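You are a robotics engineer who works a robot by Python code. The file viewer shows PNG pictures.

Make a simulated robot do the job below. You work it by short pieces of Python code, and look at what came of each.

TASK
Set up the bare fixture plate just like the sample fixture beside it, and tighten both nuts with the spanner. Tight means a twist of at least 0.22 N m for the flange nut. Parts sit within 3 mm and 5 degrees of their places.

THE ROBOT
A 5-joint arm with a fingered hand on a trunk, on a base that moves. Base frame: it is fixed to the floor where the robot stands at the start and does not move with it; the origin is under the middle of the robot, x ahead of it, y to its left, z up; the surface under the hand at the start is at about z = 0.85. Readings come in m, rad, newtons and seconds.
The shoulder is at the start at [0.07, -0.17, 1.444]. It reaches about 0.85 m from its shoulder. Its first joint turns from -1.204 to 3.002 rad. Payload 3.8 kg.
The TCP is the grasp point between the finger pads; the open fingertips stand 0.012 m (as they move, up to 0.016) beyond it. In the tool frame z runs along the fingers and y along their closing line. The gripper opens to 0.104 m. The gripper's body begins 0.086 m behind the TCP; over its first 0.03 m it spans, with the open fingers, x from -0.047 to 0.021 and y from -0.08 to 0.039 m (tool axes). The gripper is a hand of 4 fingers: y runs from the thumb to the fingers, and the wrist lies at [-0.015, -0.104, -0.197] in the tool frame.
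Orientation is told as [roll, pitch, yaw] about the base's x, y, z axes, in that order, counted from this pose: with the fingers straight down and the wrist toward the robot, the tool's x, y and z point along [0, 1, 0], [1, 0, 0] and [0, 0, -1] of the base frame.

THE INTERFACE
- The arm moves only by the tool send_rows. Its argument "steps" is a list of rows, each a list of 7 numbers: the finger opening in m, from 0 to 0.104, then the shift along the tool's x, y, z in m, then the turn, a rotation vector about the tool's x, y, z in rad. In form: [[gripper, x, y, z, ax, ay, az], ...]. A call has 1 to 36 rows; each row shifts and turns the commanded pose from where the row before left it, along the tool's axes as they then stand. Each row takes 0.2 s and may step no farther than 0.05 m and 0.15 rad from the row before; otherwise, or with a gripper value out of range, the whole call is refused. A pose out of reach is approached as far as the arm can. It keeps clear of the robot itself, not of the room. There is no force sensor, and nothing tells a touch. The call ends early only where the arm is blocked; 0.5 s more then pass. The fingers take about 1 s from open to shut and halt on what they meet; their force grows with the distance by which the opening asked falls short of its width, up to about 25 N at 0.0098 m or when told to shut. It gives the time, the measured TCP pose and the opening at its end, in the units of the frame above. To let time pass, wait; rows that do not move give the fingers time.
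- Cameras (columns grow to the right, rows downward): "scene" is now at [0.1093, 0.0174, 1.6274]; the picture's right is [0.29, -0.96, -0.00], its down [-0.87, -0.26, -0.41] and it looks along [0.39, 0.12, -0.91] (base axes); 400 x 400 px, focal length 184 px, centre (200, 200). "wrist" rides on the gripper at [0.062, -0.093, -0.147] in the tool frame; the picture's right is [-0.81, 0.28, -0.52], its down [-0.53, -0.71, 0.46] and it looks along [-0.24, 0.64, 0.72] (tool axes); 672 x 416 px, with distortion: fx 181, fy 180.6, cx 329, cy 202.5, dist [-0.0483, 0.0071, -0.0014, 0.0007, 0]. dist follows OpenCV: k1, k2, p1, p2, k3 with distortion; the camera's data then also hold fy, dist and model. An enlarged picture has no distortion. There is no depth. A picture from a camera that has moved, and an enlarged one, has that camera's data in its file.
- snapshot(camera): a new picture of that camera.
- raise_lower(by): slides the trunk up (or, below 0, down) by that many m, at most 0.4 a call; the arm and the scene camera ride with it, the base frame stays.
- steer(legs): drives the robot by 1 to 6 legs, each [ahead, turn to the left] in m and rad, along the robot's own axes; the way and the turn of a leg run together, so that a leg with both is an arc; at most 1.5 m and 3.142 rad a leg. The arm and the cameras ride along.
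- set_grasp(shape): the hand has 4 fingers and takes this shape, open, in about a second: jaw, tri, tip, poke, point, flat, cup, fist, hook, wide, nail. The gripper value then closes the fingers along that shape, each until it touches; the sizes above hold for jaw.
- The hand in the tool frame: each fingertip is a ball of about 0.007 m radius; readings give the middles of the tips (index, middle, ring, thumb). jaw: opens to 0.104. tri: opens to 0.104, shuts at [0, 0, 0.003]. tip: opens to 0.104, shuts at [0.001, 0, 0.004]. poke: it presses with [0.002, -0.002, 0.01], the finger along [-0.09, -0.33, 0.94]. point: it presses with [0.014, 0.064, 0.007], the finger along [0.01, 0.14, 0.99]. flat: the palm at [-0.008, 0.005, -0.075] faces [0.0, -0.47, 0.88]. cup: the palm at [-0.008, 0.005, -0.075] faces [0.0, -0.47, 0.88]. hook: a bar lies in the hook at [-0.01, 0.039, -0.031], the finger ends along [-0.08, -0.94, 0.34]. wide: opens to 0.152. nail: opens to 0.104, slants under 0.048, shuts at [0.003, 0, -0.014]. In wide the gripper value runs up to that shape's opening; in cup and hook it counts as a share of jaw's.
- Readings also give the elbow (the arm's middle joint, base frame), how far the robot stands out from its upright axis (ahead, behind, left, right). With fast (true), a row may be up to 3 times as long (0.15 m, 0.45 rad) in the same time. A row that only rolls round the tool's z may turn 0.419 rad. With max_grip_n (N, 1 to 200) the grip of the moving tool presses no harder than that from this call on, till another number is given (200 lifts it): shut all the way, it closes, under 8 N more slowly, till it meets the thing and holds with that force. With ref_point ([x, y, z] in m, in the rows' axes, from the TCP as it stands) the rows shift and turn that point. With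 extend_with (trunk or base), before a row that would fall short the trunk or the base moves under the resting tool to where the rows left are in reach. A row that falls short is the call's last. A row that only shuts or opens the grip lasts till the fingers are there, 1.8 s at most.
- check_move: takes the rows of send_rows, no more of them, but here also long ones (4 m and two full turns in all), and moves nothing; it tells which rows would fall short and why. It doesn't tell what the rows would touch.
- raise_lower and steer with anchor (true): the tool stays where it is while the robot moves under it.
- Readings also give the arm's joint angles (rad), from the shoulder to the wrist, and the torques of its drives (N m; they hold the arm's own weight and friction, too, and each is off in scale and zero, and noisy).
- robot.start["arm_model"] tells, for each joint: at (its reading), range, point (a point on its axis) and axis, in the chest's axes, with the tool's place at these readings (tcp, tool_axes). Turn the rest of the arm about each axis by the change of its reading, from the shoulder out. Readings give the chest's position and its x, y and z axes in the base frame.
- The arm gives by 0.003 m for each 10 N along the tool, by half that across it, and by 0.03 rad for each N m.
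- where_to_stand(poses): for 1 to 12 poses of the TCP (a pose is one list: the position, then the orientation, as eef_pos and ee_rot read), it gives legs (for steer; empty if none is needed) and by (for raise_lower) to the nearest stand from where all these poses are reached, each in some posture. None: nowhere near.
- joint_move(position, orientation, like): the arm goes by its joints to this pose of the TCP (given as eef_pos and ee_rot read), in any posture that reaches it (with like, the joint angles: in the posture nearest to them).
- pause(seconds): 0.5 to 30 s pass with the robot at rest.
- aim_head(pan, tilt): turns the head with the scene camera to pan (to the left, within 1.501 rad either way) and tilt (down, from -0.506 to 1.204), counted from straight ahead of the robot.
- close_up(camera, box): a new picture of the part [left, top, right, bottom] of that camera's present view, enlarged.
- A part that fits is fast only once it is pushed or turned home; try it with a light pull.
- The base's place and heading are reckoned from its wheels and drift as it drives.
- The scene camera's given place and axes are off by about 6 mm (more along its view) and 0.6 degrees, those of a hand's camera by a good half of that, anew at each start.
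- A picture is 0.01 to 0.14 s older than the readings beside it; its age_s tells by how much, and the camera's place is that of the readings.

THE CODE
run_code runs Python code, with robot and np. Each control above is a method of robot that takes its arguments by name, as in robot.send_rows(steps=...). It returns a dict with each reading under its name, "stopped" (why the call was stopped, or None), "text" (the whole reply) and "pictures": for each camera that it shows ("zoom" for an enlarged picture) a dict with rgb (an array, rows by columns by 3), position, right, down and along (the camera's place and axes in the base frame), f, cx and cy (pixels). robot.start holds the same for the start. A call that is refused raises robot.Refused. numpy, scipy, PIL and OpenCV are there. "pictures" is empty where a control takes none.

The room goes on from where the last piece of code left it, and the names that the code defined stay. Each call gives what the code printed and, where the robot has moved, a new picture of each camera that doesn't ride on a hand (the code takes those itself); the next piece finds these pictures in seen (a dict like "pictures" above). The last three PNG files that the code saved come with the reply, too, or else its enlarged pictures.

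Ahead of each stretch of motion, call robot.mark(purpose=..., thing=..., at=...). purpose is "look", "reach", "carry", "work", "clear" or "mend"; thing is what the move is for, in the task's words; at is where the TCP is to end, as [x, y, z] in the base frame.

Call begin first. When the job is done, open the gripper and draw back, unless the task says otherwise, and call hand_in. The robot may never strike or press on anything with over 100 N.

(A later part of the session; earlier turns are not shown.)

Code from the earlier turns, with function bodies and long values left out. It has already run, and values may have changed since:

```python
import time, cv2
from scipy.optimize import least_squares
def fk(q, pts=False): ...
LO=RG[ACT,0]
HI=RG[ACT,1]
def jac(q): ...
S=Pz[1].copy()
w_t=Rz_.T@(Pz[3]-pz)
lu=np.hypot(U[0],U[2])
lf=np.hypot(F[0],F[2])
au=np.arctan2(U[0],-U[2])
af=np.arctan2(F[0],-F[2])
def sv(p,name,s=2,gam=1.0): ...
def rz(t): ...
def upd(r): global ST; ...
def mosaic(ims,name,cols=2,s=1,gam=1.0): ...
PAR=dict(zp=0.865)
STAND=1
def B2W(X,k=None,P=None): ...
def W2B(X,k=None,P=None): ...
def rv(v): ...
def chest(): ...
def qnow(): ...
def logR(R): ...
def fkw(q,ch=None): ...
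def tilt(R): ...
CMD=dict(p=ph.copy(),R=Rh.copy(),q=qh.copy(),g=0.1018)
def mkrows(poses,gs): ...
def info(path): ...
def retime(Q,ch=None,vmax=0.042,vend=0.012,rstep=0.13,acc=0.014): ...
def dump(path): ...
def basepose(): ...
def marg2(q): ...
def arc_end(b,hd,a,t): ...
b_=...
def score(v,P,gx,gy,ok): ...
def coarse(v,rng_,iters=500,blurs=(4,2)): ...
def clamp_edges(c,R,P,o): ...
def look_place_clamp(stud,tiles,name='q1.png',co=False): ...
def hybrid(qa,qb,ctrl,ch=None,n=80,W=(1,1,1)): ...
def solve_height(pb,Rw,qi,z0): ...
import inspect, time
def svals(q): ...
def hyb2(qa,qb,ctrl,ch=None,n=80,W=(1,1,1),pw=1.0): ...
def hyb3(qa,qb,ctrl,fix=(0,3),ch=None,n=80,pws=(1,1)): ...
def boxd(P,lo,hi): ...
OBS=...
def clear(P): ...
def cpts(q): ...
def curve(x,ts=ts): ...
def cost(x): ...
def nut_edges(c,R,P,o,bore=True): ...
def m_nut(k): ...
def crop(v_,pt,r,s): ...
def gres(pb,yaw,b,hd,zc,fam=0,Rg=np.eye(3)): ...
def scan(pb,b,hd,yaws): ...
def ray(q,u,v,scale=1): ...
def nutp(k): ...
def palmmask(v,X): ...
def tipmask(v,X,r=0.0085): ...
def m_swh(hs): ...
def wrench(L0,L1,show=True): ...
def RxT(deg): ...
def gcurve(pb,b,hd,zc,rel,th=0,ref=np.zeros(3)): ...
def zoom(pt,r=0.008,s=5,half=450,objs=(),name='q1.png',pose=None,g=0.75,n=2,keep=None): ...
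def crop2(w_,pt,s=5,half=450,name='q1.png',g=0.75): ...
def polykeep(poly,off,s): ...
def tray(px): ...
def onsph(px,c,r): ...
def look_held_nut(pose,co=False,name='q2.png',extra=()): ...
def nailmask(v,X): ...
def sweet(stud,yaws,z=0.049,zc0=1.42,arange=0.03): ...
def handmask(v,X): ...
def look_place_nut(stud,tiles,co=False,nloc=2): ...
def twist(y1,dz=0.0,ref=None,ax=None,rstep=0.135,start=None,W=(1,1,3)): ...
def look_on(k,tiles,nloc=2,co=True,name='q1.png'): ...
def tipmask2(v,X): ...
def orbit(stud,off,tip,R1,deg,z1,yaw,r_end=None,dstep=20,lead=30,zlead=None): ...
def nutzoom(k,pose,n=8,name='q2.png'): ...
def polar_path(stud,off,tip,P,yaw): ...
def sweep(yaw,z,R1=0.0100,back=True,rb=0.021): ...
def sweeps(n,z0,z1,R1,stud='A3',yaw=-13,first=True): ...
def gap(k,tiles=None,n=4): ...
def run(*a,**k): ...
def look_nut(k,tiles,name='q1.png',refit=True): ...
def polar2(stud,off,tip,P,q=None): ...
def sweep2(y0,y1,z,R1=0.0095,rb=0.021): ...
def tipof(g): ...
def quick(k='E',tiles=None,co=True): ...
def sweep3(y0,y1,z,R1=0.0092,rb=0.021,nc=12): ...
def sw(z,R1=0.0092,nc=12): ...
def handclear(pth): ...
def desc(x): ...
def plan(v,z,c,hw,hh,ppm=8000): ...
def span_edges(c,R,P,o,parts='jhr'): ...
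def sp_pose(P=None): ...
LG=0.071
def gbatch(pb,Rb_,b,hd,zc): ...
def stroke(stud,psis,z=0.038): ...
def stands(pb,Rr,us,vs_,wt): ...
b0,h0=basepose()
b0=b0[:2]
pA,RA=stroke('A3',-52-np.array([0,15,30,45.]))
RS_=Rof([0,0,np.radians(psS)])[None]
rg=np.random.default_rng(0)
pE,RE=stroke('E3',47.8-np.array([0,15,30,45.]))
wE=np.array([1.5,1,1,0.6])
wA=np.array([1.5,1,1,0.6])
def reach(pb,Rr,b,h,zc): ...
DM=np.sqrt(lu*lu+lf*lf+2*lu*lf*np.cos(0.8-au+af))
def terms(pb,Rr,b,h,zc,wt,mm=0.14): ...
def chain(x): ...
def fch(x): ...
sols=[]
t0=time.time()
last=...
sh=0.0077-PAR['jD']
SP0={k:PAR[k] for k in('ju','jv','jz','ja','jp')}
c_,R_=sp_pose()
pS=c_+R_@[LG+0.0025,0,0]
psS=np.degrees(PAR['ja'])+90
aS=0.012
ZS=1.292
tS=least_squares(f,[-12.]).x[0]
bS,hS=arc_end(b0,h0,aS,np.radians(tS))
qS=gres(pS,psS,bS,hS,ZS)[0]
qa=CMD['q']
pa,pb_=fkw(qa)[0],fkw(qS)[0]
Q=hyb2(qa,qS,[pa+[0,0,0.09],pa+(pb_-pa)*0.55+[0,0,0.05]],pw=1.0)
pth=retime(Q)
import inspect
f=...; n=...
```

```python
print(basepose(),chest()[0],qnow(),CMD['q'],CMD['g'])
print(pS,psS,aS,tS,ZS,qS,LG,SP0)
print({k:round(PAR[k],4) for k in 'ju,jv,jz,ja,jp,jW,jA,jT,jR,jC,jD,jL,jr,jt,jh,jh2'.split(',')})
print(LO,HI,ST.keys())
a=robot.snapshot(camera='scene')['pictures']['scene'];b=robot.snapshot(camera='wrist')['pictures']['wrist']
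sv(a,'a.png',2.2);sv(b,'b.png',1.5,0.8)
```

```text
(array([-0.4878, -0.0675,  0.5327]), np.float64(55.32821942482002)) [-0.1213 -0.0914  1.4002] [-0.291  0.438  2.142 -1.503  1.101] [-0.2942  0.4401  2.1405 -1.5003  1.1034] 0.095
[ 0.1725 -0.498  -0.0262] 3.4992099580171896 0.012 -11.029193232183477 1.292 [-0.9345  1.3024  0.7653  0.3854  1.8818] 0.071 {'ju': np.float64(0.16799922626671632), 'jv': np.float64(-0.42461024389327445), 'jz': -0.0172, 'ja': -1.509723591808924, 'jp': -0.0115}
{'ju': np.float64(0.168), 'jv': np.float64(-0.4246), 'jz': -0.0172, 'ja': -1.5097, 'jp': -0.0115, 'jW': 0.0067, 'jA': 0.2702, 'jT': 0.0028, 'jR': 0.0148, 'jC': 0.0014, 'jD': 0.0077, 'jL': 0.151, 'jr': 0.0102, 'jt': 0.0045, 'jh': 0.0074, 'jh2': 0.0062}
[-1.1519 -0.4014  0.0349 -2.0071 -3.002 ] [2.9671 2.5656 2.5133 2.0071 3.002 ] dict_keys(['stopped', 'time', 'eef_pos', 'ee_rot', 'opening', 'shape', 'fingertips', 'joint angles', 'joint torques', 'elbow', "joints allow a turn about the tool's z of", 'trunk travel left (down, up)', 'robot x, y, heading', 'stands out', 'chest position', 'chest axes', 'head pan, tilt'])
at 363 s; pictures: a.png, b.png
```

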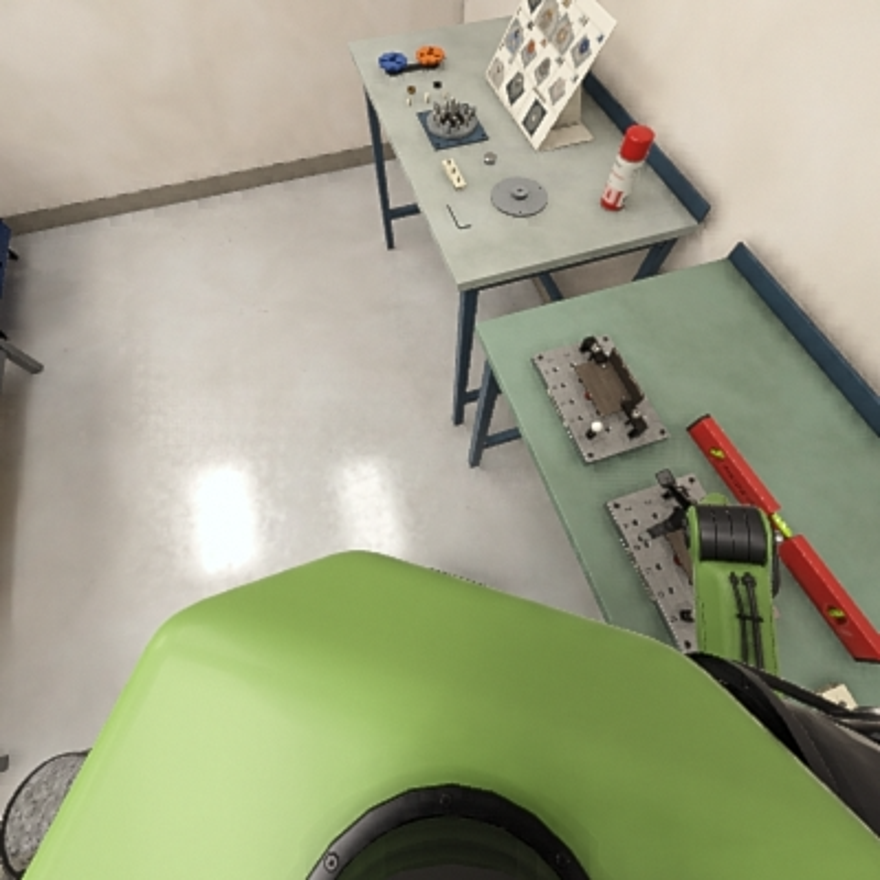

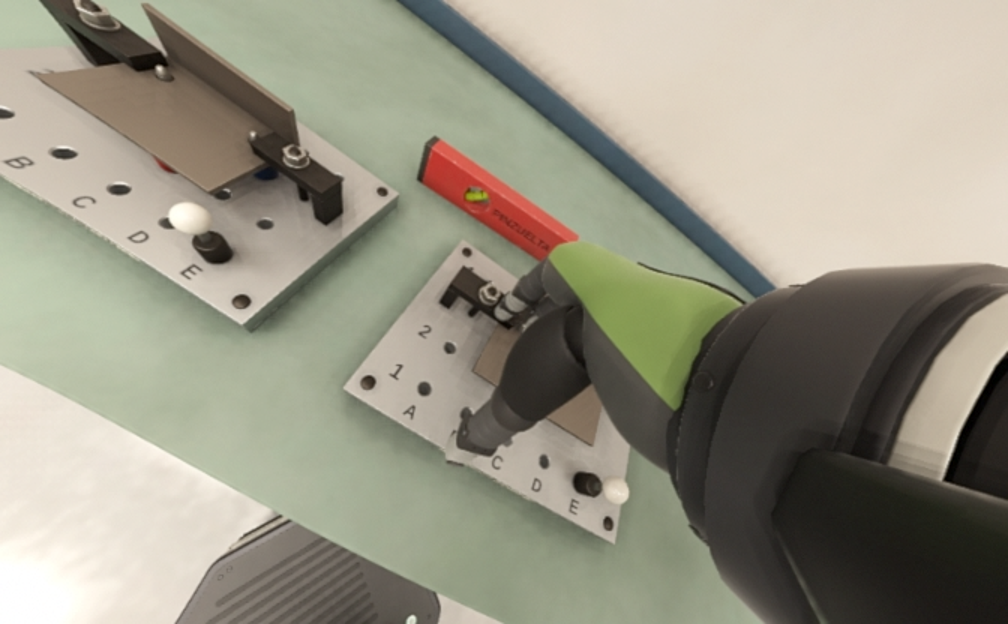

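```python
def handpts(g):
    h=g/2+0.007
    return np.array([[0.004,h,0.004],[0.004,-h,0.004],[-0.012,h,-0.01],[-0.03,0.03,-0.015],[0.0,0.065,-0.03],[0,-0.065,-0.04],[-0.047,0.04,-0.05],[-0.047,-0.06,-0.09],[0.024,-0.068,-0.09],[0.075,-0.1,-0.135],[-0.015,-0.14,-0.18]])
OBS2=OBS+[([-0.166,-0.9,-0.05],[0.5,0.6,-0.02]),([-0.09,0.21,-0.02],[0.09,0.47,0.06])]
def clr(P,obs=None): return np.min([boxd(P,*o) for o in (obs or OBS2)],axis=0)
def jplan(qa,qb,pts,need,nc=3,n=50,ch=None,v0=None,v1=None,wr=0.12,q0min=-1.02,init=None,tiltw=0.0,obs=None):
    """joint-space Bezier; pts(t)-> tool points; need(t)-> clearance wanted; v0/v1: TCP direction (bench) at the ends"""
    ts=np.linspace(0,1,n);ch=ch or chest();from math import comb
    m=nc+1;Bm=np.array([[comb(m,k)*t**k*(1-t)**(m-k) for k in range(m+1)] for t in ts])
    def curve(x,B=Bm): return B@np.vstack([qa,x.reshape(nc,5),qb])
    def f(x):
        Q=curve(x);PR=[fkw(q,ch) for q in Q];P=np.array([W2B(a[0]) for a in PR]);r=[]
        dP=np.diff(P,axis=0);dR=np.array([logR(b[1]@a[1].T) for a,b in zip(PR[:-1],PR[1:])])
        r+=[dP.ravel()*n**.5,wr*dR.ravel()*n**.5,0.04*np.diff(Q,axis=0).ravel()*n**.5,np.diff(dP,axis=0).ravel()*n**1.5*0.06]
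        r.append(np.concatenate([30*np.maximum(0,need(t)-clr(W2B(a[0]+pts(t)@a[1].T),obs)) for t,a in zip(ts,PR)]))
        r.append(3*np.maximum(0,q0min-Q[:,0]));r.append(3*np.maximum(0,0.08-marg2(Q)))
        r.append(tiltw*np.radians([tilt(a[1]) for a in PR]))
        if v0 is not None: d=dP[0]/np.linalg.norm(dP[0]);r.append(0.6*(d-v0))
        if v1 is not None: d=dP[-1]/np.linalg.norm(dP[-1]);r.append(0.6*(d-v1))
        return np.concatenate(r)
    x0=np.array([qa+(qb-qa)*(k+1)/m for k in range(nc)]).ravel() if init is None else init
    s=least_squares(f,x0,max_nfev=40)
    t2=np.linspace(0,1,161);B2=np.array([[comb(m,k)*t**k*(1-t)**(m-k) for k in range(m+1)] for t in t2])
    return curve(s.x,B2),s
import time;t0=time.time()
gf=lambda t:0.095+(0.024-0.095)*np.clip((t-0.15)/0.6,0,1)
Q,s=jplan(CMD['q'],qS,lambda t:handpts(gf(t)),lambda t:0.002+0.04*min(1,t/0.2),nc=4,v0=np.array([-0.2,-0.2,0.96]))
pth=retime(Q);info(pth);dump(pth);print(time.time()-t0)
print([round(clr(W2B(o[0]+handpts(gf(k/len(pth)))@o[1].T)).min()*1e3) for k,o in enumerate(pth)])
```

```text
rows 21 margin 0.13 maxtilt 28.8 end [ 0.2368 -0.3743  0.0821] yaw 14.5 tilt 0.0 q [-0.93  1.3   0.77  0.39  1.88]
[-37.1  55.9  63.6] yaw 3 tilt 8.9 [-0.28  0.44  2.15 -1.54  1.12]
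[-37.9  53.4  71.3] yaw 0 tilt 9.3 [-0.27  0.44  2.17 -1.61  1.16]
[-30.6  41.2  86.4] yaw -3 tilt 8.1 [-0.25  0.48  2.2  -1.71  1.21]
[-10.   20.8  94.6] yaw -0 tilt 4.4 [-0.29  0.57  2.22 -1.68  1.2 ]
[ 9.4  1.7 97.6] yaw 5 tilt 5.0 [-0.35  0.67  2.21 -1.6   1.17]
[ 26.2 -17.2  99.2] yaw 10 tilt 9.0 [-0.41  0.76  2.2  -1.51  1.16]
[ 41.5 -38.7 100.2] yaw 16 tilt 13.6 [-0.5   0.87  2.19 -1.42  1.16]
[ 57.2 -69.2 100.5] yaw 20 tilt 19.0 [-0.61  1.02  2.17 -1.35  1.2 ]
[  73.1 -106.9  100.7] yaw 20 tilt 23.7 [-0.73  1.16  2.14 -1.32  1.33]
[  91.4 -143.4  101.4] yaw 15 tilt 26.8 [-0.82  1.26  2.08 -1.34  1.51]
[ 114.2 -176.9  100.8] yaw 8 tilt 28.6 [-0.89  1.33  2.01 -1.34  1.68]
[ 140.9 -207.4   95.5] yaw 3 tilt 28.8 [-0.94  1.37  1.9  -1.27  1.82]
[ 168.7 -235.2   84.5] yaw 1 tilt 27.5 [-0.98  1.39  1.76 -1.13  1.9 ]
[ 195.5 -262.4   70. ] yaw 3 tilt 24.4 [-1.    1.4   1.59 -0.89  1.92]
[ 216.7 -288.8   58.1] yaw 8 tilt 19.9 [-1.02  1.4   1.4  -0.58  1.9 ]
[ 227.3 -309.2   54.7] yaw 13 tilt 15.6 [-1.02  1.39  1.24 -0.3   1.86]
[ 231.7 -328.5   58.9] yaw 18 tilt 11.2 [-1.02  1.38  1.08 -0.02  1.82]
[ 232.2 -348.4   70.1] yaw 21 tilt 6.5 [-1.    1.35  0.92  0.24  1.8 ]
[ 233.6 -364.    79. ] yaw 19 tilt 2.7 [-0.96  1.33  0.81  0.36  1.83]
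[ 235.5 -370.9   81.4] yaw 16 tilt 0.9 [-0.94  1.31  0.78  0.38  1.86]
[ 236.8 -374.3   82.1] yaw 15 tilt 0.0 [-0.93  1.3   0.77  0.39  1.88]
15.97462010383606
[13, 20, 21, 27, 37, 48, 53, 42, 53, 70, 71, 61, 43, 44, 63, 69, 74, 85, 94, 97, 98]
at 363 s; pictures: none, as the robot has not moved
```

```python
OB3=OBS2+[([0.1,-0.6,-0.02],[0.4,-0.15,0.036])]
Q,s=jplan(CMD['q'],qS,lambda t:handpts(gf(t)),lambda t:0.002+0.04*min(1,t/0.2),nc=4,v0=np.array([-0.2,-0.2,0.96]),init=s.x,obs=OB3)
pth=retime(Q);info(pth);dump(pth)
print([round(clr(W2B(o[0]+handpts(gf(k/len(pth)))@o[1].T)).min()*1e3) for k,o in enumerate(pth)])
print(ST['elbow'],ST['stands out'])
```

```text
rows 18 margin 0.13 maxtilt 14.5 end [ 0.2368 -0.3743  0.0821] yaw 14.5 tilt 0.0 q [-0.93  1.3   0.77  0.39  1.88]
[-36.8  54.   68.9] yaw 6 tilt 7.6 [-0.31  0.46  2.18 -1.51  1.11]
[-28.9  44.5  81.5] yaw 6 tilt 5.6 [-0.34  0.52  2.22 -1.5   1.14]
[-12.4  28.8  93.5] yaw 7 tilt 3.1 [-0.38  0.62  2.24 -1.48  1.21]
[ 11.5   7.3 103.9] yaw 7 tilt 3.5 [-0.45  0.75  2.25 -1.43  1.32]
[ 41.5 -18.6 111.1] yaw 8 tilt 6.8 [-0.53  0.93  2.22 -1.35  1.46]
[ 73.1 -44.5 113.4] yaw 8 tilt 9.9 [-0.63  1.1   2.16 -1.27  1.61]
[105.5 -69.3 111.4] yaw 9 tilt 12.2 [-0.72  1.25  2.08 -1.17  1.75]
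[138.1 -93.6 106.5] yaw 9 tilt 13.8 [-0.81  1.37  1.97 -1.06  1.87]
[ 170.1 -118.3  100.1] yaw 10 tilt 14.5 [-0.89  1.47  1.84 -0.93  1.97]
[ 200.3 -145.    93.7] yaw 10 tilt 14.3 [-0.95  1.52  1.7  -0.79  2.04]
[ 227.1 -175.4   88.3] yaw 11 tilt 13.2 [-0.99  1.55  1.55 -0.62  2.07]
[ 247.9 -210.4   85. ] yaw 12 tilt 11.1 [-1.02  1.54  1.39 -0.42  2.08]
[ 259.7 -249.4   83.6] yaw 12 tilt 8.2 [-1.02  1.51  1.23 -0.2   2.06]
[ 260.3 -289.6   83.4] yaw 14 tilt 4.7 [-1.    1.45  1.07  0.02  2.01]
[ 253.3 -322.8   83.2] yaw 14 tilt 2.1 [-0.98  1.39  0.94  0.19  1.96]
[ 245.5 -347.5   82.7] yaw 15 tilt 0.6 [-0.95  1.35  0.85  0.3   1.92]
[ 239.8 -364.5   82.3] yaw 15 tilt 0.1 [-0.94  1.32  0.79  0.36  1.89]
[ 236.8 -374.3   82.1] yaw 15 tilt 0.0 [-0.93  1.3   0.77  0.39  1.88]
[15, 20, 29, 48, 62, 43, 46, 76, 58, 53, 49, 52, 63, 87, 99, 99, 98, 98]
[0.1858, -0.16, 1.0985] [0.405, 0.272, 0.309, 0.382]
at 363 s; pictures: none, as the robot has not moved
```

```python
sv(robot.start['pictures']['scene'],'a.png',2.4)
import os,glob
fs=sorted(glob.glob('*.png'),key=os.path.getmtime);print(fs)
print(ST['head pan, tilt'])
```

```text
['c.png', 'w.png', 'o3.png', 'o2.png', 'p3.png', 'p4.png', 'o1.png', 'p2.png', 'p1.png', 'p5.png', 'p6.png', 'p7.png', 'q4.png', 'q3.png', 'q2.png', 'q1.png', 'b.png', 'a.png']
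[0.293, 1.152]
at 363 s; pictures: a.png
```

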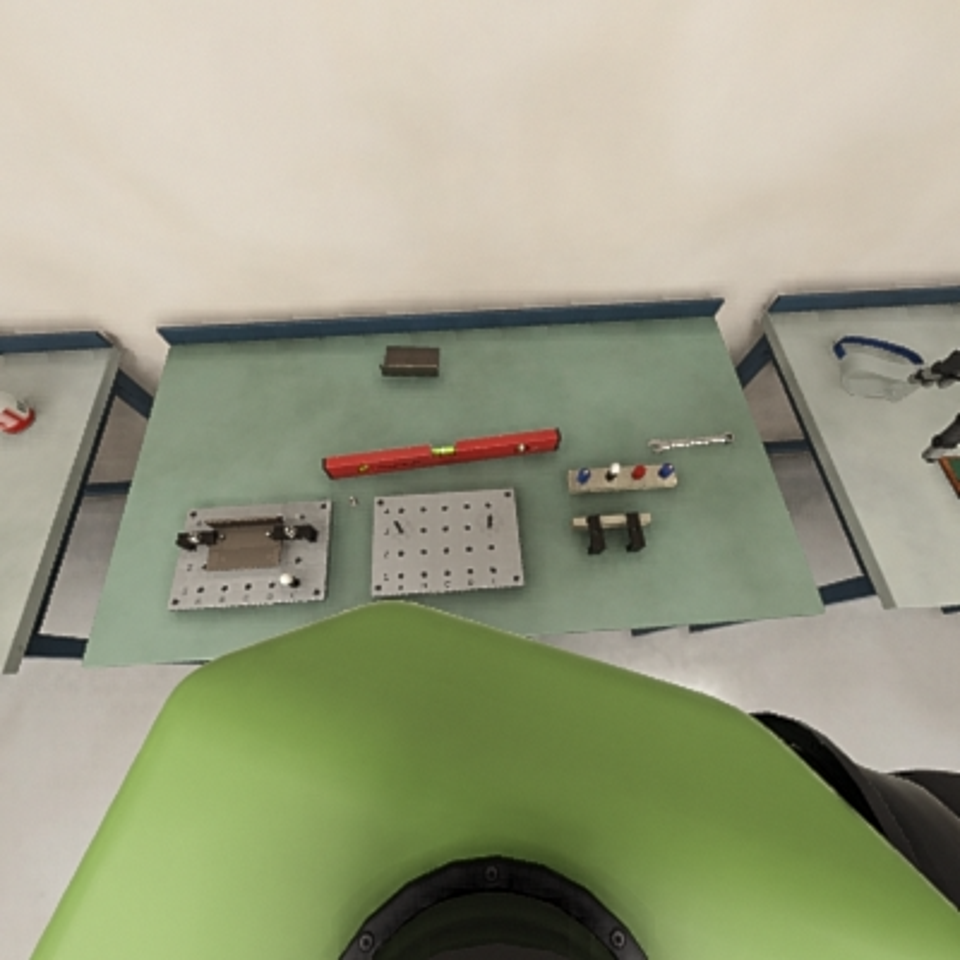

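```python
robot.mark(purpose='reach',thing='spanner',at=B2W(pS).tolist())
n=len(pth);r=run(pth,g=[gf((k+1)/n) for k in range(n)])
print(ST['elbow'],ST['stands out'],ST['joint angles'],ST['fingertips'])
b=robot.snapshot(camera='wrist')['pictures']['wrist'];sv(b,'b.png',1.5,0.8)
```

```text
would fall short: row 10, 11, 12, 13, 14, 15, 16, 17, 18 (row 10: the arm can't take that pose from this posture; short by 0.021 m and 0.017 rad; no clear posture reaches the last pose from here; with extend_with the robot looks for a place from which the rows are in reach)
fingertips at the last pose, as now bent (base frame): [[0.705, -0.096, 0.945], [0.666, -0.134, 0.997], [0.673, -0.15, 1.006], [0.62, -0.157, 0.947]]
Traceback (most recent call last):
  File "code231", line 2, in <module>
    n=len(pth);r=run(pth,g=[gf((k+1)/n) for k in range(n)])
                 ~~~^^^^^^^^^^^^^^^^^^^^^^^^^^^^^^^^^^^^^^^
  File "code188", line 4, in run
    r=run0(*a,**k)
  File "code118", line 9, in run
    if 'every row is in reach' not in c['text']: print(c['text']);raise RuntimeError('short')
                                                                  ^^^^^^^^^^^^^^^^^^^^^^^^^^^
RuntimeError: short
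at 363 s; pictures: scene
```

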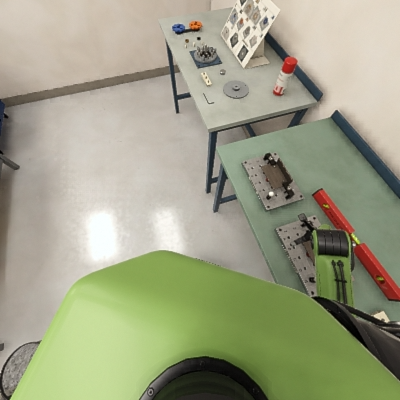

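```python
import re
def chk(Q,g=0.024,show=False):
    rows=mkrows([fkw(q) for q in Q],[g]*len(Q));c=robot.check_move(steps=rows);t=c['text']
    if show: print(t)
    if 'every row is in reach' in t: return None
    m=re.search(r'would fall short: row (\d+)',t);return int(m.group(1))-1,t.split('\n')[0][t.find('(row'):][:150]
qa=CMD['q'].copy()
for tgt in [[-0.935,1.302,0.765,0.385,1.882],[-0.935,1.1,0.765,0.385,1.882],[-0.935,0.9,0.765,0.385,1.882],[-0.6,1.3,0.765,0.385,1.882],[-0.3,1.3,0.765,0.385,1.882],[0,1.5,0.765,0.385,1.882],[-0.6,1.5,0.765,0.385,1.882]]:
    Q=np.linspace(qa,tgt,37)[1:];r=chk(Q)
    print(tgt,'ok' if r is None else (Q[r[0]].round(2),r[1]))
print(robot.start['arm_model'])
```

```text
[-0.935, 1.302, 0.765, 0.385, 1.882] ok
[-0.935, 1.1, 0.765, 0.385, 1.882] ok
[-0.935, 0.9, 0.765, 0.385, 1.882] ok
[-0.6, 1.3, 0.765, 0.385, 1.882] ok
[-0.3, 1.3, 0.765, 0.385, 1.882] ok
[0, 1.5, 0.765, 0.385, 1.882] ok
[-0.6, 1.5, 0.765, 0.385, 1.882] ok
{'at': [-0.92468, 2.31169, 0.0, 1.52455, 0.0, 0.0466, 2.31151], 'range': [[-1.15192, 2.96706], [-0.40143, 2.56563], [0.0, 0.0], [0.03491, 2.51327], [0.0, 0.0], [-2.00713, 2.00713], [-3.00197, 3.00197]], 'point': [[0.0699, -0.1, 0.0001], [0.0699, -0.1692, 0.0001], [0.1248, -0.2444, 0.0415], [0.2707, -0.4197, 0.1145], [0.3427, -0.4447, 0.057], [0.4634, -0.4513, -0.0931], [0.4965, -0.4513, -0.1371]], 'axis': [[0.0, -1.0, 0.0003], [-0.6021, 0.0002, 0.7984], [0.0, 0.0, 0.0], [0.5891, 0.675, 0.4441], [0.0, 0.0, 0.0], [0.5891, 0.675, 0.4441], [0.6019, 0.0, -0.7985]], 'slides': [False, False, False, False, False, False, False], 'tcp': [0.5679, -0.4363, -0.2904], 'tool_axes': [[-0.0002, 1.0, -0.0002], [1.0, 0.0002, 0.0002], [0.0002, -0.0002, -1.0]]}
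at 363 s; pictures: scene
```

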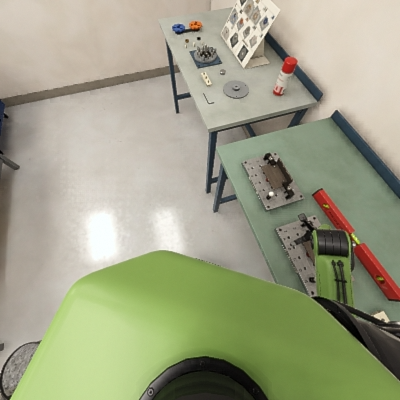

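```python
src=inspect.getsource(jplan).replace("r.append(3*np.maximum(0,q0min-Q[:,0]))","r.append(3*np.maximum(0,q0min-Q[:,0]));r.append(3*np.maximum(0,Q[:,1]-q1max))").replace("obs=None):","obs=None,q1max=1.36):")
exec(src);JSRC=src
Q,s=jplan(CMD['q'],qS,lambda t:handpts(gf(t)),lambda t:0.002+0.04*min(1,t/0.2),nc=4,v0=np.array([-0.2,-0.2,0.96]),init=s.x,obs=OB3,q0min=-0.98)
pth=retime(Q);info(pth);dump(pth)
print([round(clr(W2B(o[0]+handpts(gf(k/len(pth)))@o[1].T)).min()*1e3) for k,o in enumerate(pth)])
print(chk([o[2] for o in pth]))
```

```text
rows 19 margin 0.22 maxtilt 17.0 end [ 0.2368 -0.3743  0.0821] yaw 14.5 tilt 0.0 q [-0.93  1.3   0.77  0.39  1.88]
[-37.1  54.3  68.7] yaw 5 tilt 7.9 [-0.3   0.45  2.17 -1.53  1.11]
[-30.6  45.7  81.6] yaw 5 tilt 6.0 [-0.31  0.5   2.21 -1.56  1.13]
[-14.7  31.1  93.3] yaw 5 tilt 2.9 [-0.34  0.58  2.24 -1.55  1.18]
[  9.2  11.8 102.8] yaw 5 tilt 1.3 [-0.38  0.69  2.24 -1.53  1.26]
[ 39.8 -11.2 109.7] yaw 4 tilt 5.7 [-0.43  0.82  2.21 -1.47  1.35]
[ 72.1 -34.3 112.9] yaw 4 tilt 9.7 [-0.49  0.95  2.15 -1.4   1.45]
[104.9 -56.9 112.9] yaw 4 tilt 12.9 [-0.55  1.06  2.08 -1.31  1.55]
[137.6 -79.5 110.3] yaw 4 tilt 15.1 [-0.61  1.16  1.98 -1.21  1.65]
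[ 169.6 -102.8  105.8] yaw 4 tilt 16.5 [-0.66  1.24  1.87 -1.09  1.73]
[ 200.2 -127.7  100.4] yaw 4 tilt 17.0 [-0.7   1.3   1.75 -0.95  1.8 ]
[ 228.5 -155.1   94.8] yaw 5 tilt 16.5 [-0.74  1.33  1.61 -0.79  1.85]
[ 253.1 -186.    89.9] yaw 6 tilt 15.1 [-0.77  1.36  1.46 -0.6   1.89]
[ 271.1 -221.3   86.3] yaw 7 tilt 12.7 [-0.8   1.36  1.29 -0.38  1.91]
[ 278.6 -260.2   84.8] yaw 10 tilt 9.5 [-0.82  1.36  1.12 -0.13  1.92]
[ 273.1 -298.6   85.1] yaw 12 tilt 6.2 [-0.85  1.34  0.96  0.1   1.91]
[ 261.1 -328.6   85.2] yaw 14 tilt 3.8 [-0.87  1.33  0.86  0.26  1.9 ]
[ 249.7 -350.6   84.4] yaw 14 tilt 2.1 [-0.9   1.31  0.8   0.34  1.89]
[ 241.5 -365.7   83.1] yaw 15 tilt 0.8 [-0.92  1.31  0.78  0.37  1.88]
[ 236.8 -374.3   82.1] yaw 15 tilt 0.0 [-0.93  1.3   0.77  0.39  1.88]
[15, 20, 27, 45, 64, 43, 44, 69, 62, 57, 52, 55, 66, 79, 99, 100, 100, 99, 98]
(14, "(row 15: the arm can't take that pose from this posture; short by 0.029 m and 0.052 rad; no clear posture reaches the last pose from here; with extend")
at 363 s; pictures: scene
```

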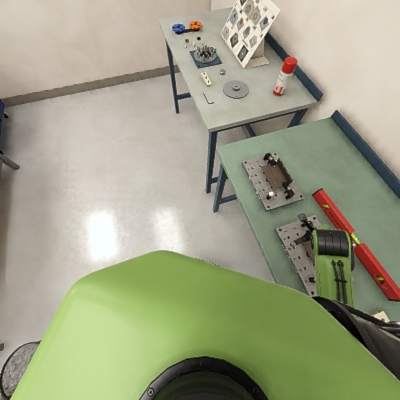

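```python
for vm in (0.042,0.035,0.03,0.025,0.022):
    p2=retime(Q,vmax=vm,rstep=0.13*vm/0.042);Q2=[o[2] for o in p2][:36];r=chk(Q2);print(vm,len(p2),'ok' if r is None else (Q2[r[0]].round(2),r[1]))
for n_ in (36,24,18,14):
    Q2=np.linspace(CMD['q'],qS,n_+1)[1:];r=chk(Q2);print(n_,'ok' if r is None else (Q2[r[0]].round(2),r[1]))
chk(np.linspace(CMD['q'],qS,37)[1:],show=True)
chk([qS],show=True)
chk([o[2] for o in pth],show=True)
```

```text
0.042 19 (array([-0.85,  1.34,  0.96,  0.1 ,  1.91]), "(row 15: the arm can't take that pose from this posture; short by 0.029 m and 0.052 rad; no clear posture reaches the last pose from here; with extend")
0.035 21 (array([-0.83,  1.36,  1.1 , -0.1 ,  1.92]), "(row 16: the arm can't take that pose from this posture; short by 0.034 m and 0.07 rad; no clear posture reaches the last pose from here; with extend_")
0.03 23 (array([-0.81,  1.36,  1.2 , -0.25,  1.92]), "(row 17: the arm can't take that pose from this posture; short by 0.028 m and 0.052 rad; no clear posture reaches the last pose from here; with extend")
0.025 26 (array([-0.82,  1.36,  1.14, -0.16,  1.92]), "(row 20: the arm can't take that pose from this posture; short by 0.025 m and 0.052 rad; no clear posture reaches the last pose from here; with extend")
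0.022 29 (array([-0.84,  1.35,  1.  ,  0.05,  1.91]), "(row 24: the arm can't take that pose from this posture; short by 0.024 m and 0.035 rad; no clear posture reaches the last pose from here; with extend")
36 ok
24 ok
18 (array([-0.86,  1.21,  0.92,  0.18,  1.8 ]), "(row 16: the arm can't take that pose from this posture; short by 0.021 m and 0.017 rad; no clear posture reaches the last pose from here; with extend")
14 ok
every row is in reach
fingertips at the last pose, as now bent (base frame): [[0.705, -0.096, 0.945], [0.666, -0.134, 0.997], [0.674, -0.15, 1.006], [0.62, -0.157, 0.947]]
would fall short: row 1 (row 1: the arm can't take that pose from this posture; short by 0.501 m and 0.209 rad; no clear posture reaches the last pose from here; with extend_with the robot looks for a place from which the rows are in reach)
fingertips at the last pose, as now bent (base frame): [[0.705, -0.096, 0.945], [0.666, -0.134, 0.997], [0.673, -0.15, 1.006], [0.62, -0.157, 0.947]]
would fall short: row 15, 16, 17, 19 (row 15: the arm can't take that pose from this posture; short by 0.029 m and 0.052 rad; no clear posture reaches the last pose from here; with extend_with the robot looks for a place from which the rows are in reach)
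fingertips at the last pose, as now bent (base frame): [[0.705, -0.096, 0.945], [0.666, -0.134, 0.997], [0.673, -0.15, 1.006], [0.62, -0.157, 0.947]]
at 363 s; pictures: scene
```

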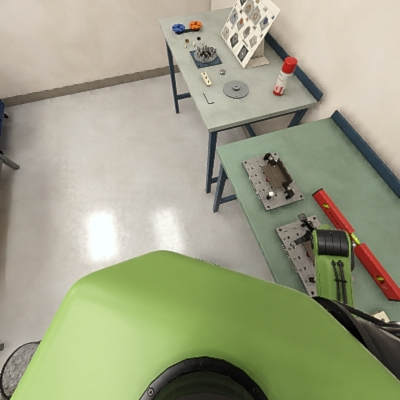

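```python
def offpose(q,d):
    """pose of q turned by d about the missing axis, through the wrist point"""
    c,Rc=chest();p,R,P,A=fk(q,True);ax=np.cross(A[3],A[4]);ax/=np.linalg.norm(ax);w=p+R@w_t;D=rv(ax*d)
    return c+Rc@(w+D@(p-w)),Rc@D@R
def window(Qp,ds=np.arange(-0.03,0.0301,0.004),g=0.024):
    out=''
    for d in ds:
        n=len(Qp);poses=[offpose(q,d*np.clip((k+1-(n-3))/2,0,1)) for k,q in enumerate(Qp)]
        t=robot.check_move(steps=mkrows(poses,[g]*n))['text']
        if 'every row' in t: out+='o'
        else:
            rows=[int(x) for x in re.search(r'would fall short: row ([\d, ]+)',t).group(1).replace(' ','').split(',') if x]
            out+='X' if n in rows else ','
    return out
print(np.arange(-0.03,0.0301,0.004).round(3))
Ql=np.linspace(CMD['q'],qS,25)[1:]
for m in (3,8,13,18,24):
    Qp=list(Ql[:m])+[Ql[m-1]]*3;print(m,Ql[m-1].round(2),window(Qp))
```

```text
[-0.03  -0.026 -0.022 -0.018 -0.014 -0.01  -0.006 -0.002  0.002  0.006  0.01   0.014  0.018  0.022  0.026  0.03 ]
3 [-0.37  0.55  1.97 -1.26  1.2 ] oooooooooooooooo
8 [-0.51  0.73  1.68 -0.87  1.36] oooooooooooooooo
13 [-0.64  0.91  1.4  -0.48  1.52] oooooooooooooooo
18 [-0.77  1.09  1.11 -0.09  1.69] oooooooooooooooo
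24 [-0.93  1.3   0.77  0.39  1.88] ,,,ooooooooooooo
at 363 s; pictures: scene
```

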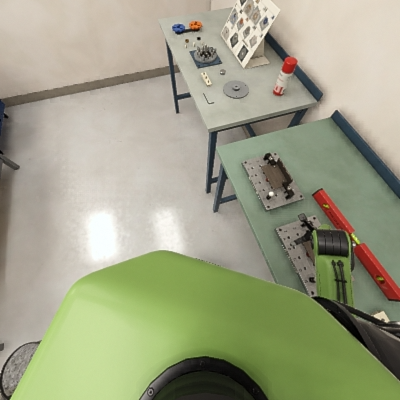

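```python
def sing(q):
    p,R,P,A=fk(q,True);w=p+R@w_t;d=(w-S)/np.linalg.norm(w-S);return np.degrees(np.arcsin(np.dot(np.cross(d,A[4]),A[3])))
def swivel_rate(qa,qb):
    p,R,P,A=fk(qa,True);w=p+R@w_t;d=(w-S)/np.linalg.norm(w-S);A2=fk(qb,True)[3];return np.dot(np.cross(A[3],A2[3]),d)
for nm,QQ in (('plan',[o[2] for o in pth]),('line',Ql)):
    print(nm)
    for a,b in zip(QQ[:-1],QQ[1:]):
        J=jac(b)[2].copy();J[3:]*=0.3;print(b.round(2),'sing %.1f'%sing(b),'smin %.3f'%np.linalg.svd(J)[1][-1],'swivel %.3f'%swivel_rate(a,b),(W2B(fkw(b)[0])*1e3).round())
```

```text
plan
[-0.31  0.5   2.21 -1.56  1.13] sing -17.1 smin 0.123 swivel -0.040 [-31.  46.  82.]
[-0.34  0.58  2.24 -1.55  1.18] sing -16.2 smin 0.113 swivel -0.074 [-15.  31.  93.]
[-0.38  0.69  2.24 -1.53  1.26] sing -14.6 smin 0.101 swivel -0.104 [  9.  12. 103.]
[-0.43  0.82  2.21 -1.47  1.35] sing -12.5 smin 0.088 swivel -0.130 [ 40. -11. 110.]
[-0.49  0.95  2.15 -1.4   1.45] sing -10.4 smin 0.076 swivel -0.132 [ 72. -34. 113.]
[-0.55  1.06  2.08 -1.31  1.55] sing -8.2 smin 0.065 swivel -0.123 [105. -57. 113.]
[-0.61  1.16  1.98 -1.21  1.65] sing -5.7 smin 0.055 swivel -0.108 [138. -79. 110.]
[-0.66  1.24  1.87 -1.09  1.73] sing -2.7 smin 0.047 swivel -0.089 [ 170. -103.  106.]
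[-0.7   1.3   1.75 -0.95  1.8 ] sing 1.0 smin 0.042 swivel -0.071 [ 200. -128.  100.]
[-0.74  1.33  1.61 -0.79  1.85] sing 5.7 smin 0.040 swivel -0.054 [ 229. -155.   95.]
[-0.77  1.36  1.46 -0.6   1.89] sing 11.5 smin 0.046 swivel -0.039 [ 253. -186.   90.]
[-0.8   1.36  1.29 -0.38  1.91] sing 18.9 smin 0.058 swivel -0.025 [ 271. -221.   86.]
[-0.82  1.36  1.12 -0.13  1.92] sing 27.6 smin 0.075 swivel -0.015 [ 279. -260.   85.]
[-0.85  1.34  0.96  0.1   1.91] sing 36.1 smin 0.090 swivel -0.013 [ 273. -299.   85.]
[-0.87  1.33  0.86  0.26  1.9 ] sing 41.7 smin 0.099 swivel -0.016 [ 261. -329.   85.]
[-0.9   1.31  0.8   0.34  1.89] sing 44.6 smin 0.102 swivel -0.018 [ 250. -351.   84.]
[-0.92  1.31  0.78  0.37  1.88] sing 45.7 smin 0.103 swivel -0.016 [ 241. -366.   83.]
[-0.93  1.3   0.77  0.39  1.88] sing 46.0 smin 0.103 swivel -0.011 [ 237. -374.   82.]
line
[-0.35  0.51  2.03 -1.34  1.17] sing -11.8 smin 0.131 swivel -0.036 [-10.  29.  28.]
[-0.37  0.55  1.97 -1.26  1.2 ] sing -9.3 smin 0.130 swivel -0.037 [ 3. 13. 14.]
[-0.4   0.58  1.91 -1.19  1.23] sing -6.8 smin 0.129 swivel -0.037 [15. -4.  1.]
[-0.43  0.62  1.85 -1.11  1.27] sing -4.3 smin 0.128 swivel -0.037 [ 28. -23. -11.]
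[-0.45  0.66  1.8  -1.03  1.3 ] sing -1.7 smin 0.127 swivel -0.037 [ 40. -42. -22.]
[-0.48  0.69  1.74 -0.95  1.33] sing 0.9 smin 0.125 swivel -0.037 [ 52. -62. -31.]
[-0.51  0.73  1.68 -0.87  1.36] sing 3.4 smin 0.124 swivel -0.038 [ 64. -83. -38.]
[-0.53  0.76  1.62 -0.79  1.4 ] sing 6.0 smin 0.122 swivel -0.038 [  76. -105.  -44.]
[-0.56  0.8   1.57 -0.71  1.43] sing 8.7 smin 0.118 swivel -0.038 [  88. -127.  -48.]
[-0.59  0.84  1.51 -0.64  1.46] sing 11.3 smin 0.115 swivel -0.038 [ 100. -149.  -50.]
[-0.61  0.87  1.45 -0.56  1.49] sing 13.9 smin 0.110 swivel -0.038 [ 111. -172.  -50.]
[-0.64  0.91  1.4  -0.48  1.52] sing 16.5 smin 0.105 swivel -0.038 [ 123. -194.  -48.]
[-0.67  0.94  1.34 -0.4   1.56] sing 19.2 smin 0.101 swivel -0.038 [ 134. -215.  -45.]
[-0.69  0.98  1.28 -0.32  1.59] sing 21.9 smin 0.097 swivel -0.039 [ 145. -237.  -39.]
[-0.72  1.01  1.22 -0.24  1.62] sing 24.5 smin 0.093 swivel -0.039 [ 156. -257.  -32.]
[-0.75  1.05  1.17 -0.16  1.65] sing 27.2 smin 0.090 swivel -0.038 [ 167. -276.  -23.]
[-0.77  1.09  1.11 -0.09  1.69] sing 29.9 smin 0.088 swivel -0.038 [ 178. -295.  -12.]
[-0.8   1.12  1.05 -0.01  1.72] sing 32.5 smin 0.088 swivel -0.038 [ 188. -312.    0.]
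[-0.83  1.16  0.99  0.07  1.75] sing 35.2 smin 0.088 swivel -0.038 [ 199. -328.   14.]
[-0.85  1.19  0.94  0.15  1.78] sing 37.9 smin 0.090 swivel -0.038 [ 209. -342.   29.]
[-0.88  1.23  0.88  0.23  1.82] sing 40.6 smin 0.093 swivel -0.038 [ 219. -355.   46.]
[-0.91  1.27  0.82  0.31  1.85] sing 43.3 smin 0.098 swivel -0.037 [ 228. -365.   63.]
[-0.93  1.3   0.77  0.39  1.88] sing 46.0 smin 0.103 swivel -0.037 [ 237. -374.   82.]
at 363 s; pictures: none, as the robot has not moved
```

```python
def fails(Q,g=0.024):
    t=robot.check_move(steps=mkrows([fkw(q) for q in Q],[g]*len(Q)))['text']
    if 'every row' in t: return [],''
    return [int(x)-1 for x in re.search(r'would fall short: row ([\d, ]+)',t).group(1).replace(' ','').split(',') if x],re.search(r'short by ([^;]*);',t).group(1) if 'short by' in t else t[:200]
t0=time.time()
for n_ in range(10,37,1):
    Q2=np.linspace(CMD['q'],qS,n_+1)[1:];f_,m_=fails(Q2);print(n_,[(k,Q2[k][:3].round(2).tolist()) for k in f_[:3]],m_)
print(time.time()-t0)
print(robot.where_to_stand(poses=[list(fkw(qS)[0])+[0,0,np.radians(14.5)+PAR[f'sa{STAND}']]])['text'])
```

```text
10 [(8, [-0.87, 1.22, 0.9]), (9, [-0.93, 1.3, 0.77])] 0.046 m and 0.035 rad
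11 [(9, [-0.88, 1.22, 0.89])] 0.034 m and 0.017 rad
12 [(11, [-0.93, 1.3, 0.77])] 0.047 m and 0.035 rad
13 [] 
14 [] 
15 [] 
16 [(15, [-0.93, 1.3, 0.77])] 0.035 m and 0.017 rad
17 [(15, [-0.9, 1.25, 0.85])] 0.033 m and 0.017 rad
18 [(15, [-0.86, 1.21, 0.92])] 0.021 m and 0.017 rad
19 [(15, [-0.83, 1.17, 0.98])] 0.011 m and 0.0 rad
20 [(16, [-0.84, 1.17, 0.97])] 0.018 m and 0.017 rad
21 [(18, [-0.87, 1.22, 0.9])] 0.027 m and 0.017 rad
22 [] 
23 [] 
24 [] 
25 [] 
26 [] 
27 [] 
28 [] 
29 [] 
30 [(26, [-0.87, 1.22, 0.9])] 0.009 m and 0.0 rad
31 [] 
32 [] 
33 [] 
34 [] 
35 [] 
36 [] 
7.33943247795105
legs: [[0.0, -1.571], [0.075, 0.0], [0.0, 1.309]]
by: 0.0
at 363 s; pictures: scene
```

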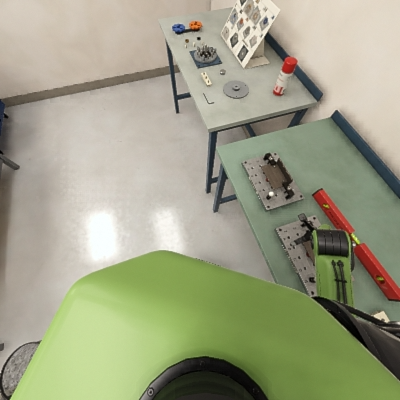

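```python
rng=np.random.default_rng(0);FD=[];t0=time.time()
while time.time()-t0<50:
    tgt=np.array([rng.uniform(-1.1,-0.3),rng.uniform(0.7,1.5),rng.uniform(0.4,1.3),rng.uniform(-0.6,1.0),rng.uniform(1.2,2.2)])
    n_=int(rng.integers(12,24));Q2=np.linspace(CMD['q'],tgt,n_+1)[1:];f_,m_=fails(Q2)
    for k in range(n_ if not f_ else f_[0]+1): FD.append([*Q2[k],float(bool(f_) and k==f_[0])])
FD=np.array(FD);print(len(FD),FD[:,5].sum())
def feats(q):
    p,R,P,A=fk(q,True);w=p+R@w_t;return [np.linalg.norm(w-S),np.linalg.norm(p-S),*w,*p]
FF=np.array([feats(x[:5]) for x in FD])
import matplotlib;matplotlib.use('Agg');import matplotlib.pyplot as plt
fig,ax=plt.subplots(2,3,figsize=(15,9));b_=FD[:,5]>0
for a_,(x,y,l) in zip(ax.ravel(),[(FD[:,0],FD[:,1],'q0 q1'),(FD[:,2],FD[:,3],'q3 q5'),(FD[:,2],FD[:,1],'q3 q1'),(FF[:,0],FF[:,1],'wr tcp'),(FF[:,2],FF[:,3],'wx wy'),(FF[:,6],FF[:,7],'py pz')]):
    a_.plot(x[~b_],y[~b_],'.',ms=2);a_.plot(x[b_],y[b_],'ro');a_.set_title(l)
plt.savefig('a.png',dpi=80)
```

```text
4548 47.0
Traceback (most recent call last):
  File "code238", line 10, in <module>
    import matplotlib;matplotlib.use('Agg');import matplotlib.pyplot as plt
    ^^^^^^^^^^^^^^^^^
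ModuleNotFoundError: No module named 'matplotlib'
at 363 s; pictures: scene
```

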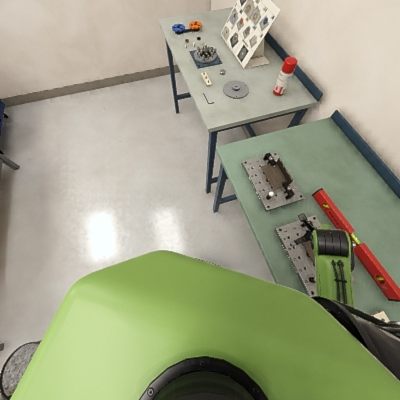

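```python
b_=FD[:,5]>0
def scat(x,y,l):
    im=np.full((400,480,3),255,np.uint8);X=(30+(x-x.min())/np.ptp(x)*430).astype(int);Y=(370-(y-y.min())/np.ptp(y)*340).astype(int)
    for a,b,c in zip(X,Y,b_):
        if not c: cv2.circle(im,(a,b),1,(90,90,255),-1)
    for a,b in zip(X[b_],Y[b_]): cv2.circle(im,(a,b),3,(255,0,0),-1)
    cv2.putText(im,'%s x %.2f..%.2f y %.2f..%.2f'%(l,x.min(),x.max(),y.min(),y.max()),(5,18),0,0.5,(0,0,0),1);return im
mosaic([scat(*a) for a in [(FD[:,0],FD[:,1],'q0 q1'),(FD[:,2],FD[:,3],'q3 q5'),(FD[:,2],FD[:,1],'q3 q1'),(FF[:,0],FF[:,1],'wr tcp'),(FF[:,2],FF[:,3],'wx wy'),(FF[:,6],FF[:,7],'py pz')]],'a.png',3)
print(np.c_[FD[b_,:5],FF[b_,:2]].round(2)[:25]);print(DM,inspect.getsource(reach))
```

```text
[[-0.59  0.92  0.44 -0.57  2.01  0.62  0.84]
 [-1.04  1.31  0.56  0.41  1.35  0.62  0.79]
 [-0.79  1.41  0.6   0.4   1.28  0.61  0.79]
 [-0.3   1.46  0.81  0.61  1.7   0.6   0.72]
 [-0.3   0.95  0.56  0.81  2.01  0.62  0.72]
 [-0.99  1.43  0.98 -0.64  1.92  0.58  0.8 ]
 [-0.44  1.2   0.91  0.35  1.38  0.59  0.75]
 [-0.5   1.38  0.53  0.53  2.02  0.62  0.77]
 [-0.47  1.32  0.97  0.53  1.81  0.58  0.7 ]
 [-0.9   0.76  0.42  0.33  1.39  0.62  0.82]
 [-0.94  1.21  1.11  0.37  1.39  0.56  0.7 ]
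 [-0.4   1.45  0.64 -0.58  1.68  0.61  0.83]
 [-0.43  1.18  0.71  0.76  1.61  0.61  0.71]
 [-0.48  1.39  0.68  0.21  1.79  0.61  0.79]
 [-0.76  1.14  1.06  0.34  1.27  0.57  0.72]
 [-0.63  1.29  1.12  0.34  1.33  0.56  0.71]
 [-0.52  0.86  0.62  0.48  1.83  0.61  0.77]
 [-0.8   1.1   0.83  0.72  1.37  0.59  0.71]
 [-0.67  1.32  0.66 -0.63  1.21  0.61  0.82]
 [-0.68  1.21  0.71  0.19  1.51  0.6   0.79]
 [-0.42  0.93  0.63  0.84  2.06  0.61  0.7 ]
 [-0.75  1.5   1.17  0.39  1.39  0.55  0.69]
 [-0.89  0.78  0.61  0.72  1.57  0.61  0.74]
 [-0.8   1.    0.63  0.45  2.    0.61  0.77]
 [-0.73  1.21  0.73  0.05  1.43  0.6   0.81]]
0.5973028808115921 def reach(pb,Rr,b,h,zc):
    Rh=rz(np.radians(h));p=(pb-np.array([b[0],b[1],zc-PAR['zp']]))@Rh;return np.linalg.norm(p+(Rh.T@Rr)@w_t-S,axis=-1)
at 363 s; pictures: a.png
```

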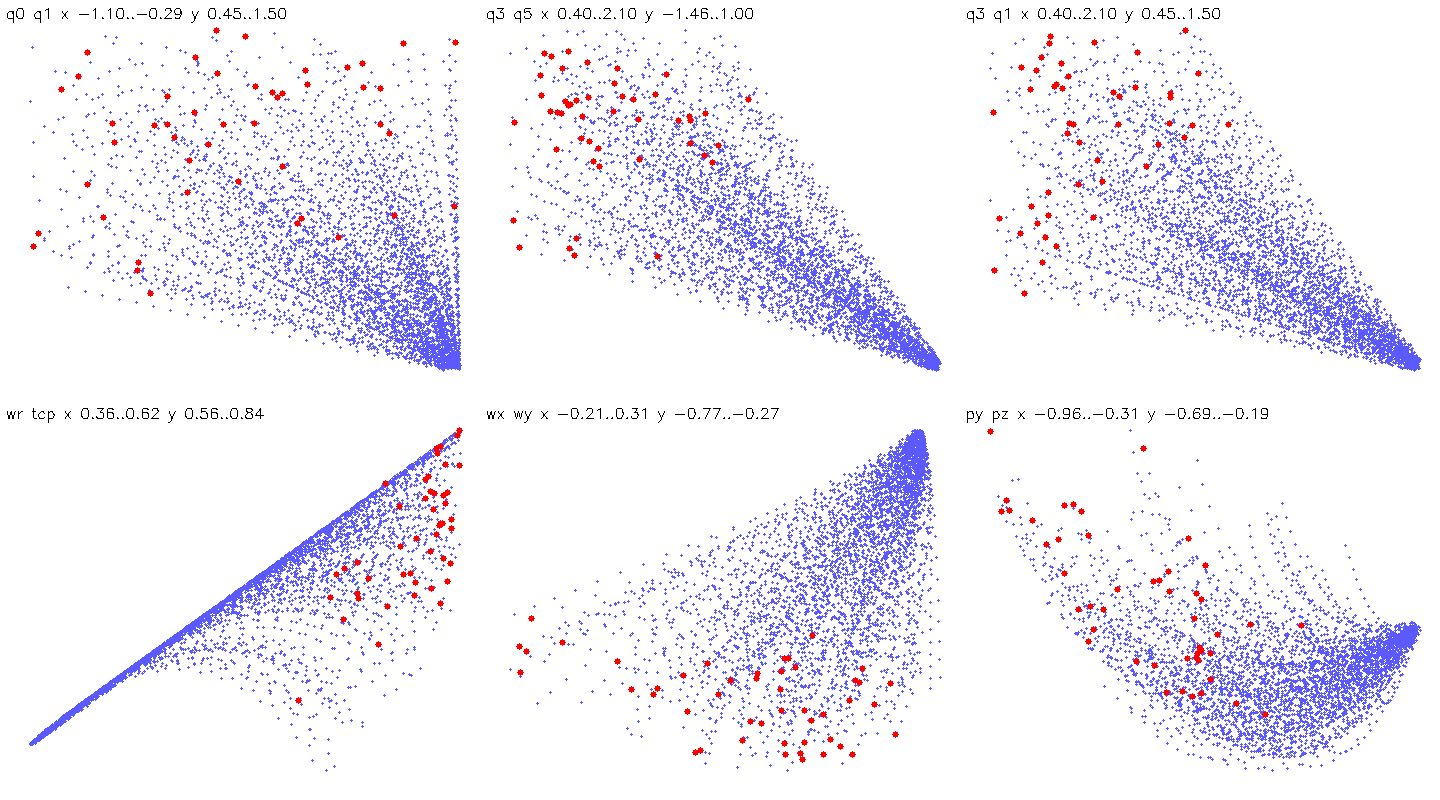

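```python
def retime2(Q,vfun,ch=None,vend=0.012,acc=0.014,rs=0.13/0.042):
    Q=np.array(Q);PR=[fkw(q,ch) for q in Q]
    ds=np.array([max(np.linalg.norm(a[0]-b[0]),np.linalg.norm(logR(a[1].T@b[1]))/rs,1e-9) for a,b in zip(PR[:-1],PR[1:])])
    L=np.r_[0,np.cumsum(ds)];m=(L[1:]+L[:-1])/2
    v=np.minimum([vfun(q) for q in Q[1:]],np.sqrt((vend*0.5)**2+2*acc*np.minimum(m,L[-1]-m)*0.6));T=np.r_[0,np.cumsum(ds/v)]
    n=max(1,int(np.ceil(T[-1])));out=[]
    for t in np.linspace(0,T[-1],n+1)[1:]:
        q=np.array([np.interp(t,T,Q[:,j]) for j in range(5)]);out.append((*fkw(q,ch),q))
    return out
Q,s=jplan(CMD['q'],qS,lambda t:handpts(gf(t)),lambda t:0.002+0.04*min(1,t/0.2),nc=4,v0=np.array([-0.2,-0.2,0.96]),init=s.x,obs=OB3,q0min=-0.95,q1max=1.29)
for vl in (0.025,0.02,0.017,0.015,0.013,0.011):
    p2=retime2(Q,lambda q:np.interp(q[2],[1.15,1.7],[vl,0.042]));Q2=[o[2] for o in p2][:36];f_,m_=fails(Q2);print(vl,len(p2),f_,m_)
pth=retime2(Q,lambda q:np.interp(q[2],[1.15,1.7],[0.017,0.042]));info(pth);dump(pth)
```

```text
0.025 23 [15] 0.025 m and 0.035 rad
0.02 25 [15] 0.01 m and 0.017 rad
0.017 28 [] 
0.015 30 [15] 0.008 m and 0.0 rad
0.013 32 [16] 0.013 m and 0.017 rad
0.011 36 [] 
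rows 28 margin 0.22 maxtilt 27.9 end [ 0.2368 -0.3743  0.0821] yaw 14.5 tilt 0.0 q [-0.93  1.3   0.77  0.39  1.88]
[-37.   55.6  64.8] yaw 5 tilt 8.4 [-0.32  0.46  2.17 -1.48  1.14]
[-32.6  50.6  75.2] yaw 4 tilt 8.8 [-0.36  0.51  2.21 -1.44  1.22]
[-16.   40.2  89.5] yaw 3 tilt 10.2 [-0.41  0.61  2.24 -1.39  1.35]
[ 12.6  28.4 102.4] yaw 1 tilt 13.1 [-0.47  0.75  2.23 -1.31  1.53]
[ 50.5  17.9 109.7] yaw 0 tilt 17.1 [-0.53  0.92  2.17 -1.17  1.73]
[ 90.    8.  108.6] yaw 1 tilt 20.8 [-0.58  1.07  2.05 -0.97  1.91]
[127.2  -6.5 100.8] yaw 3 tilt 23.6 [-0.63  1.18  1.89 -0.73  2.05]
[159.1 -29.7  91.1] yaw 5 tilt 25.5 [-0.68  1.25  1.72 -0.46  2.13]
[181.8 -58.3  84.1] yaw 8 tilt 26.8 [-0.71  1.28  1.55 -0.23  2.17]
[195.8 -85.4  80.7] yaw 9 tilt 27.5 [-0.73  1.29  1.42 -0.05  2.17]
[ 204.6 -109.4   79.4] yaw 11 tilt 27.8 [-0.74  1.3   1.32  0.08  2.17]
[ 210.4 -130.1   79.1] yaw 12 tilt 27.9 [-0.74  1.29  1.23  0.18  2.15]
[ 214.3 -148.    79.3] yaw 13 tilt 27.8 [-0.75  1.29  1.17  0.26  2.14]
[ 217.2 -164.3   79.7] yaw 14 tilt 27.5 [-0.75  1.28  1.11  0.32  2.12]
[ 219.6 -180.6   80.2] yaw 14 tilt 27.0 [-0.75  1.28  1.05  0.38  2.1 ]
[ 221.6 -196.9   80.7] yaw 15 tilt 26.3 [-0.75  1.27  1.    0.43  2.08]
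[ 223.4 -213.3   81.2] yaw 15 tilt 25.4 [-0.75  1.27  0.95  0.48  2.05]
[ 225.1 -229.7   81.6] yaw 16 tilt 24.2 [-0.76  1.26  0.91  0.51  2.03]
[ 226.9 -246.1   81.9] yaw 16 tilt 22.7 [-0.76  1.26  0.86  0.54  2.  ]
[ 228.7 -262.5   82.1] yaw 16 tilt 20.8 [-0.77  1.25  0.83  0.55  1.98]
[ 230.7 -278.9   82.1] yaw 17 tilt 18.7 [-0.77  1.25  0.8   0.56  1.95]
[ 232.7 -295.3   82. ] yaw 16 tilt 16.1 [-0.79  1.25  0.78  0.55  1.93]
[ 234.7 -311.5   82. ] yaw 16 tilt 13.3 [-0.8   1.26  0.76  0.53  1.91]
[ 236.3 -326.7   82. ] yaw 16 tilt 10.4 [-0.83  1.27  0.75  0.51  1.9 ]
[ 237.4 -340.7   82. ] yaw 16 tilt 7.5 [-0.85  1.27  0.75  0.48  1.89]
[ 237.8 -354.    82. ] yaw 15 tilt 4.7 [-0.88  1.28  0.75  0.44  1.88]
[ 237.5 -366.4   82.1] yaw 15 tilt 1.8 [-0.91  1.29  0.76  0.41  1.88]
[ 236.8 -374.3   82.1] yaw 15 tilt 0.0 [-0.93  1.3   0.77  0.39  1.88]
at 363 s; pictures: scene
```

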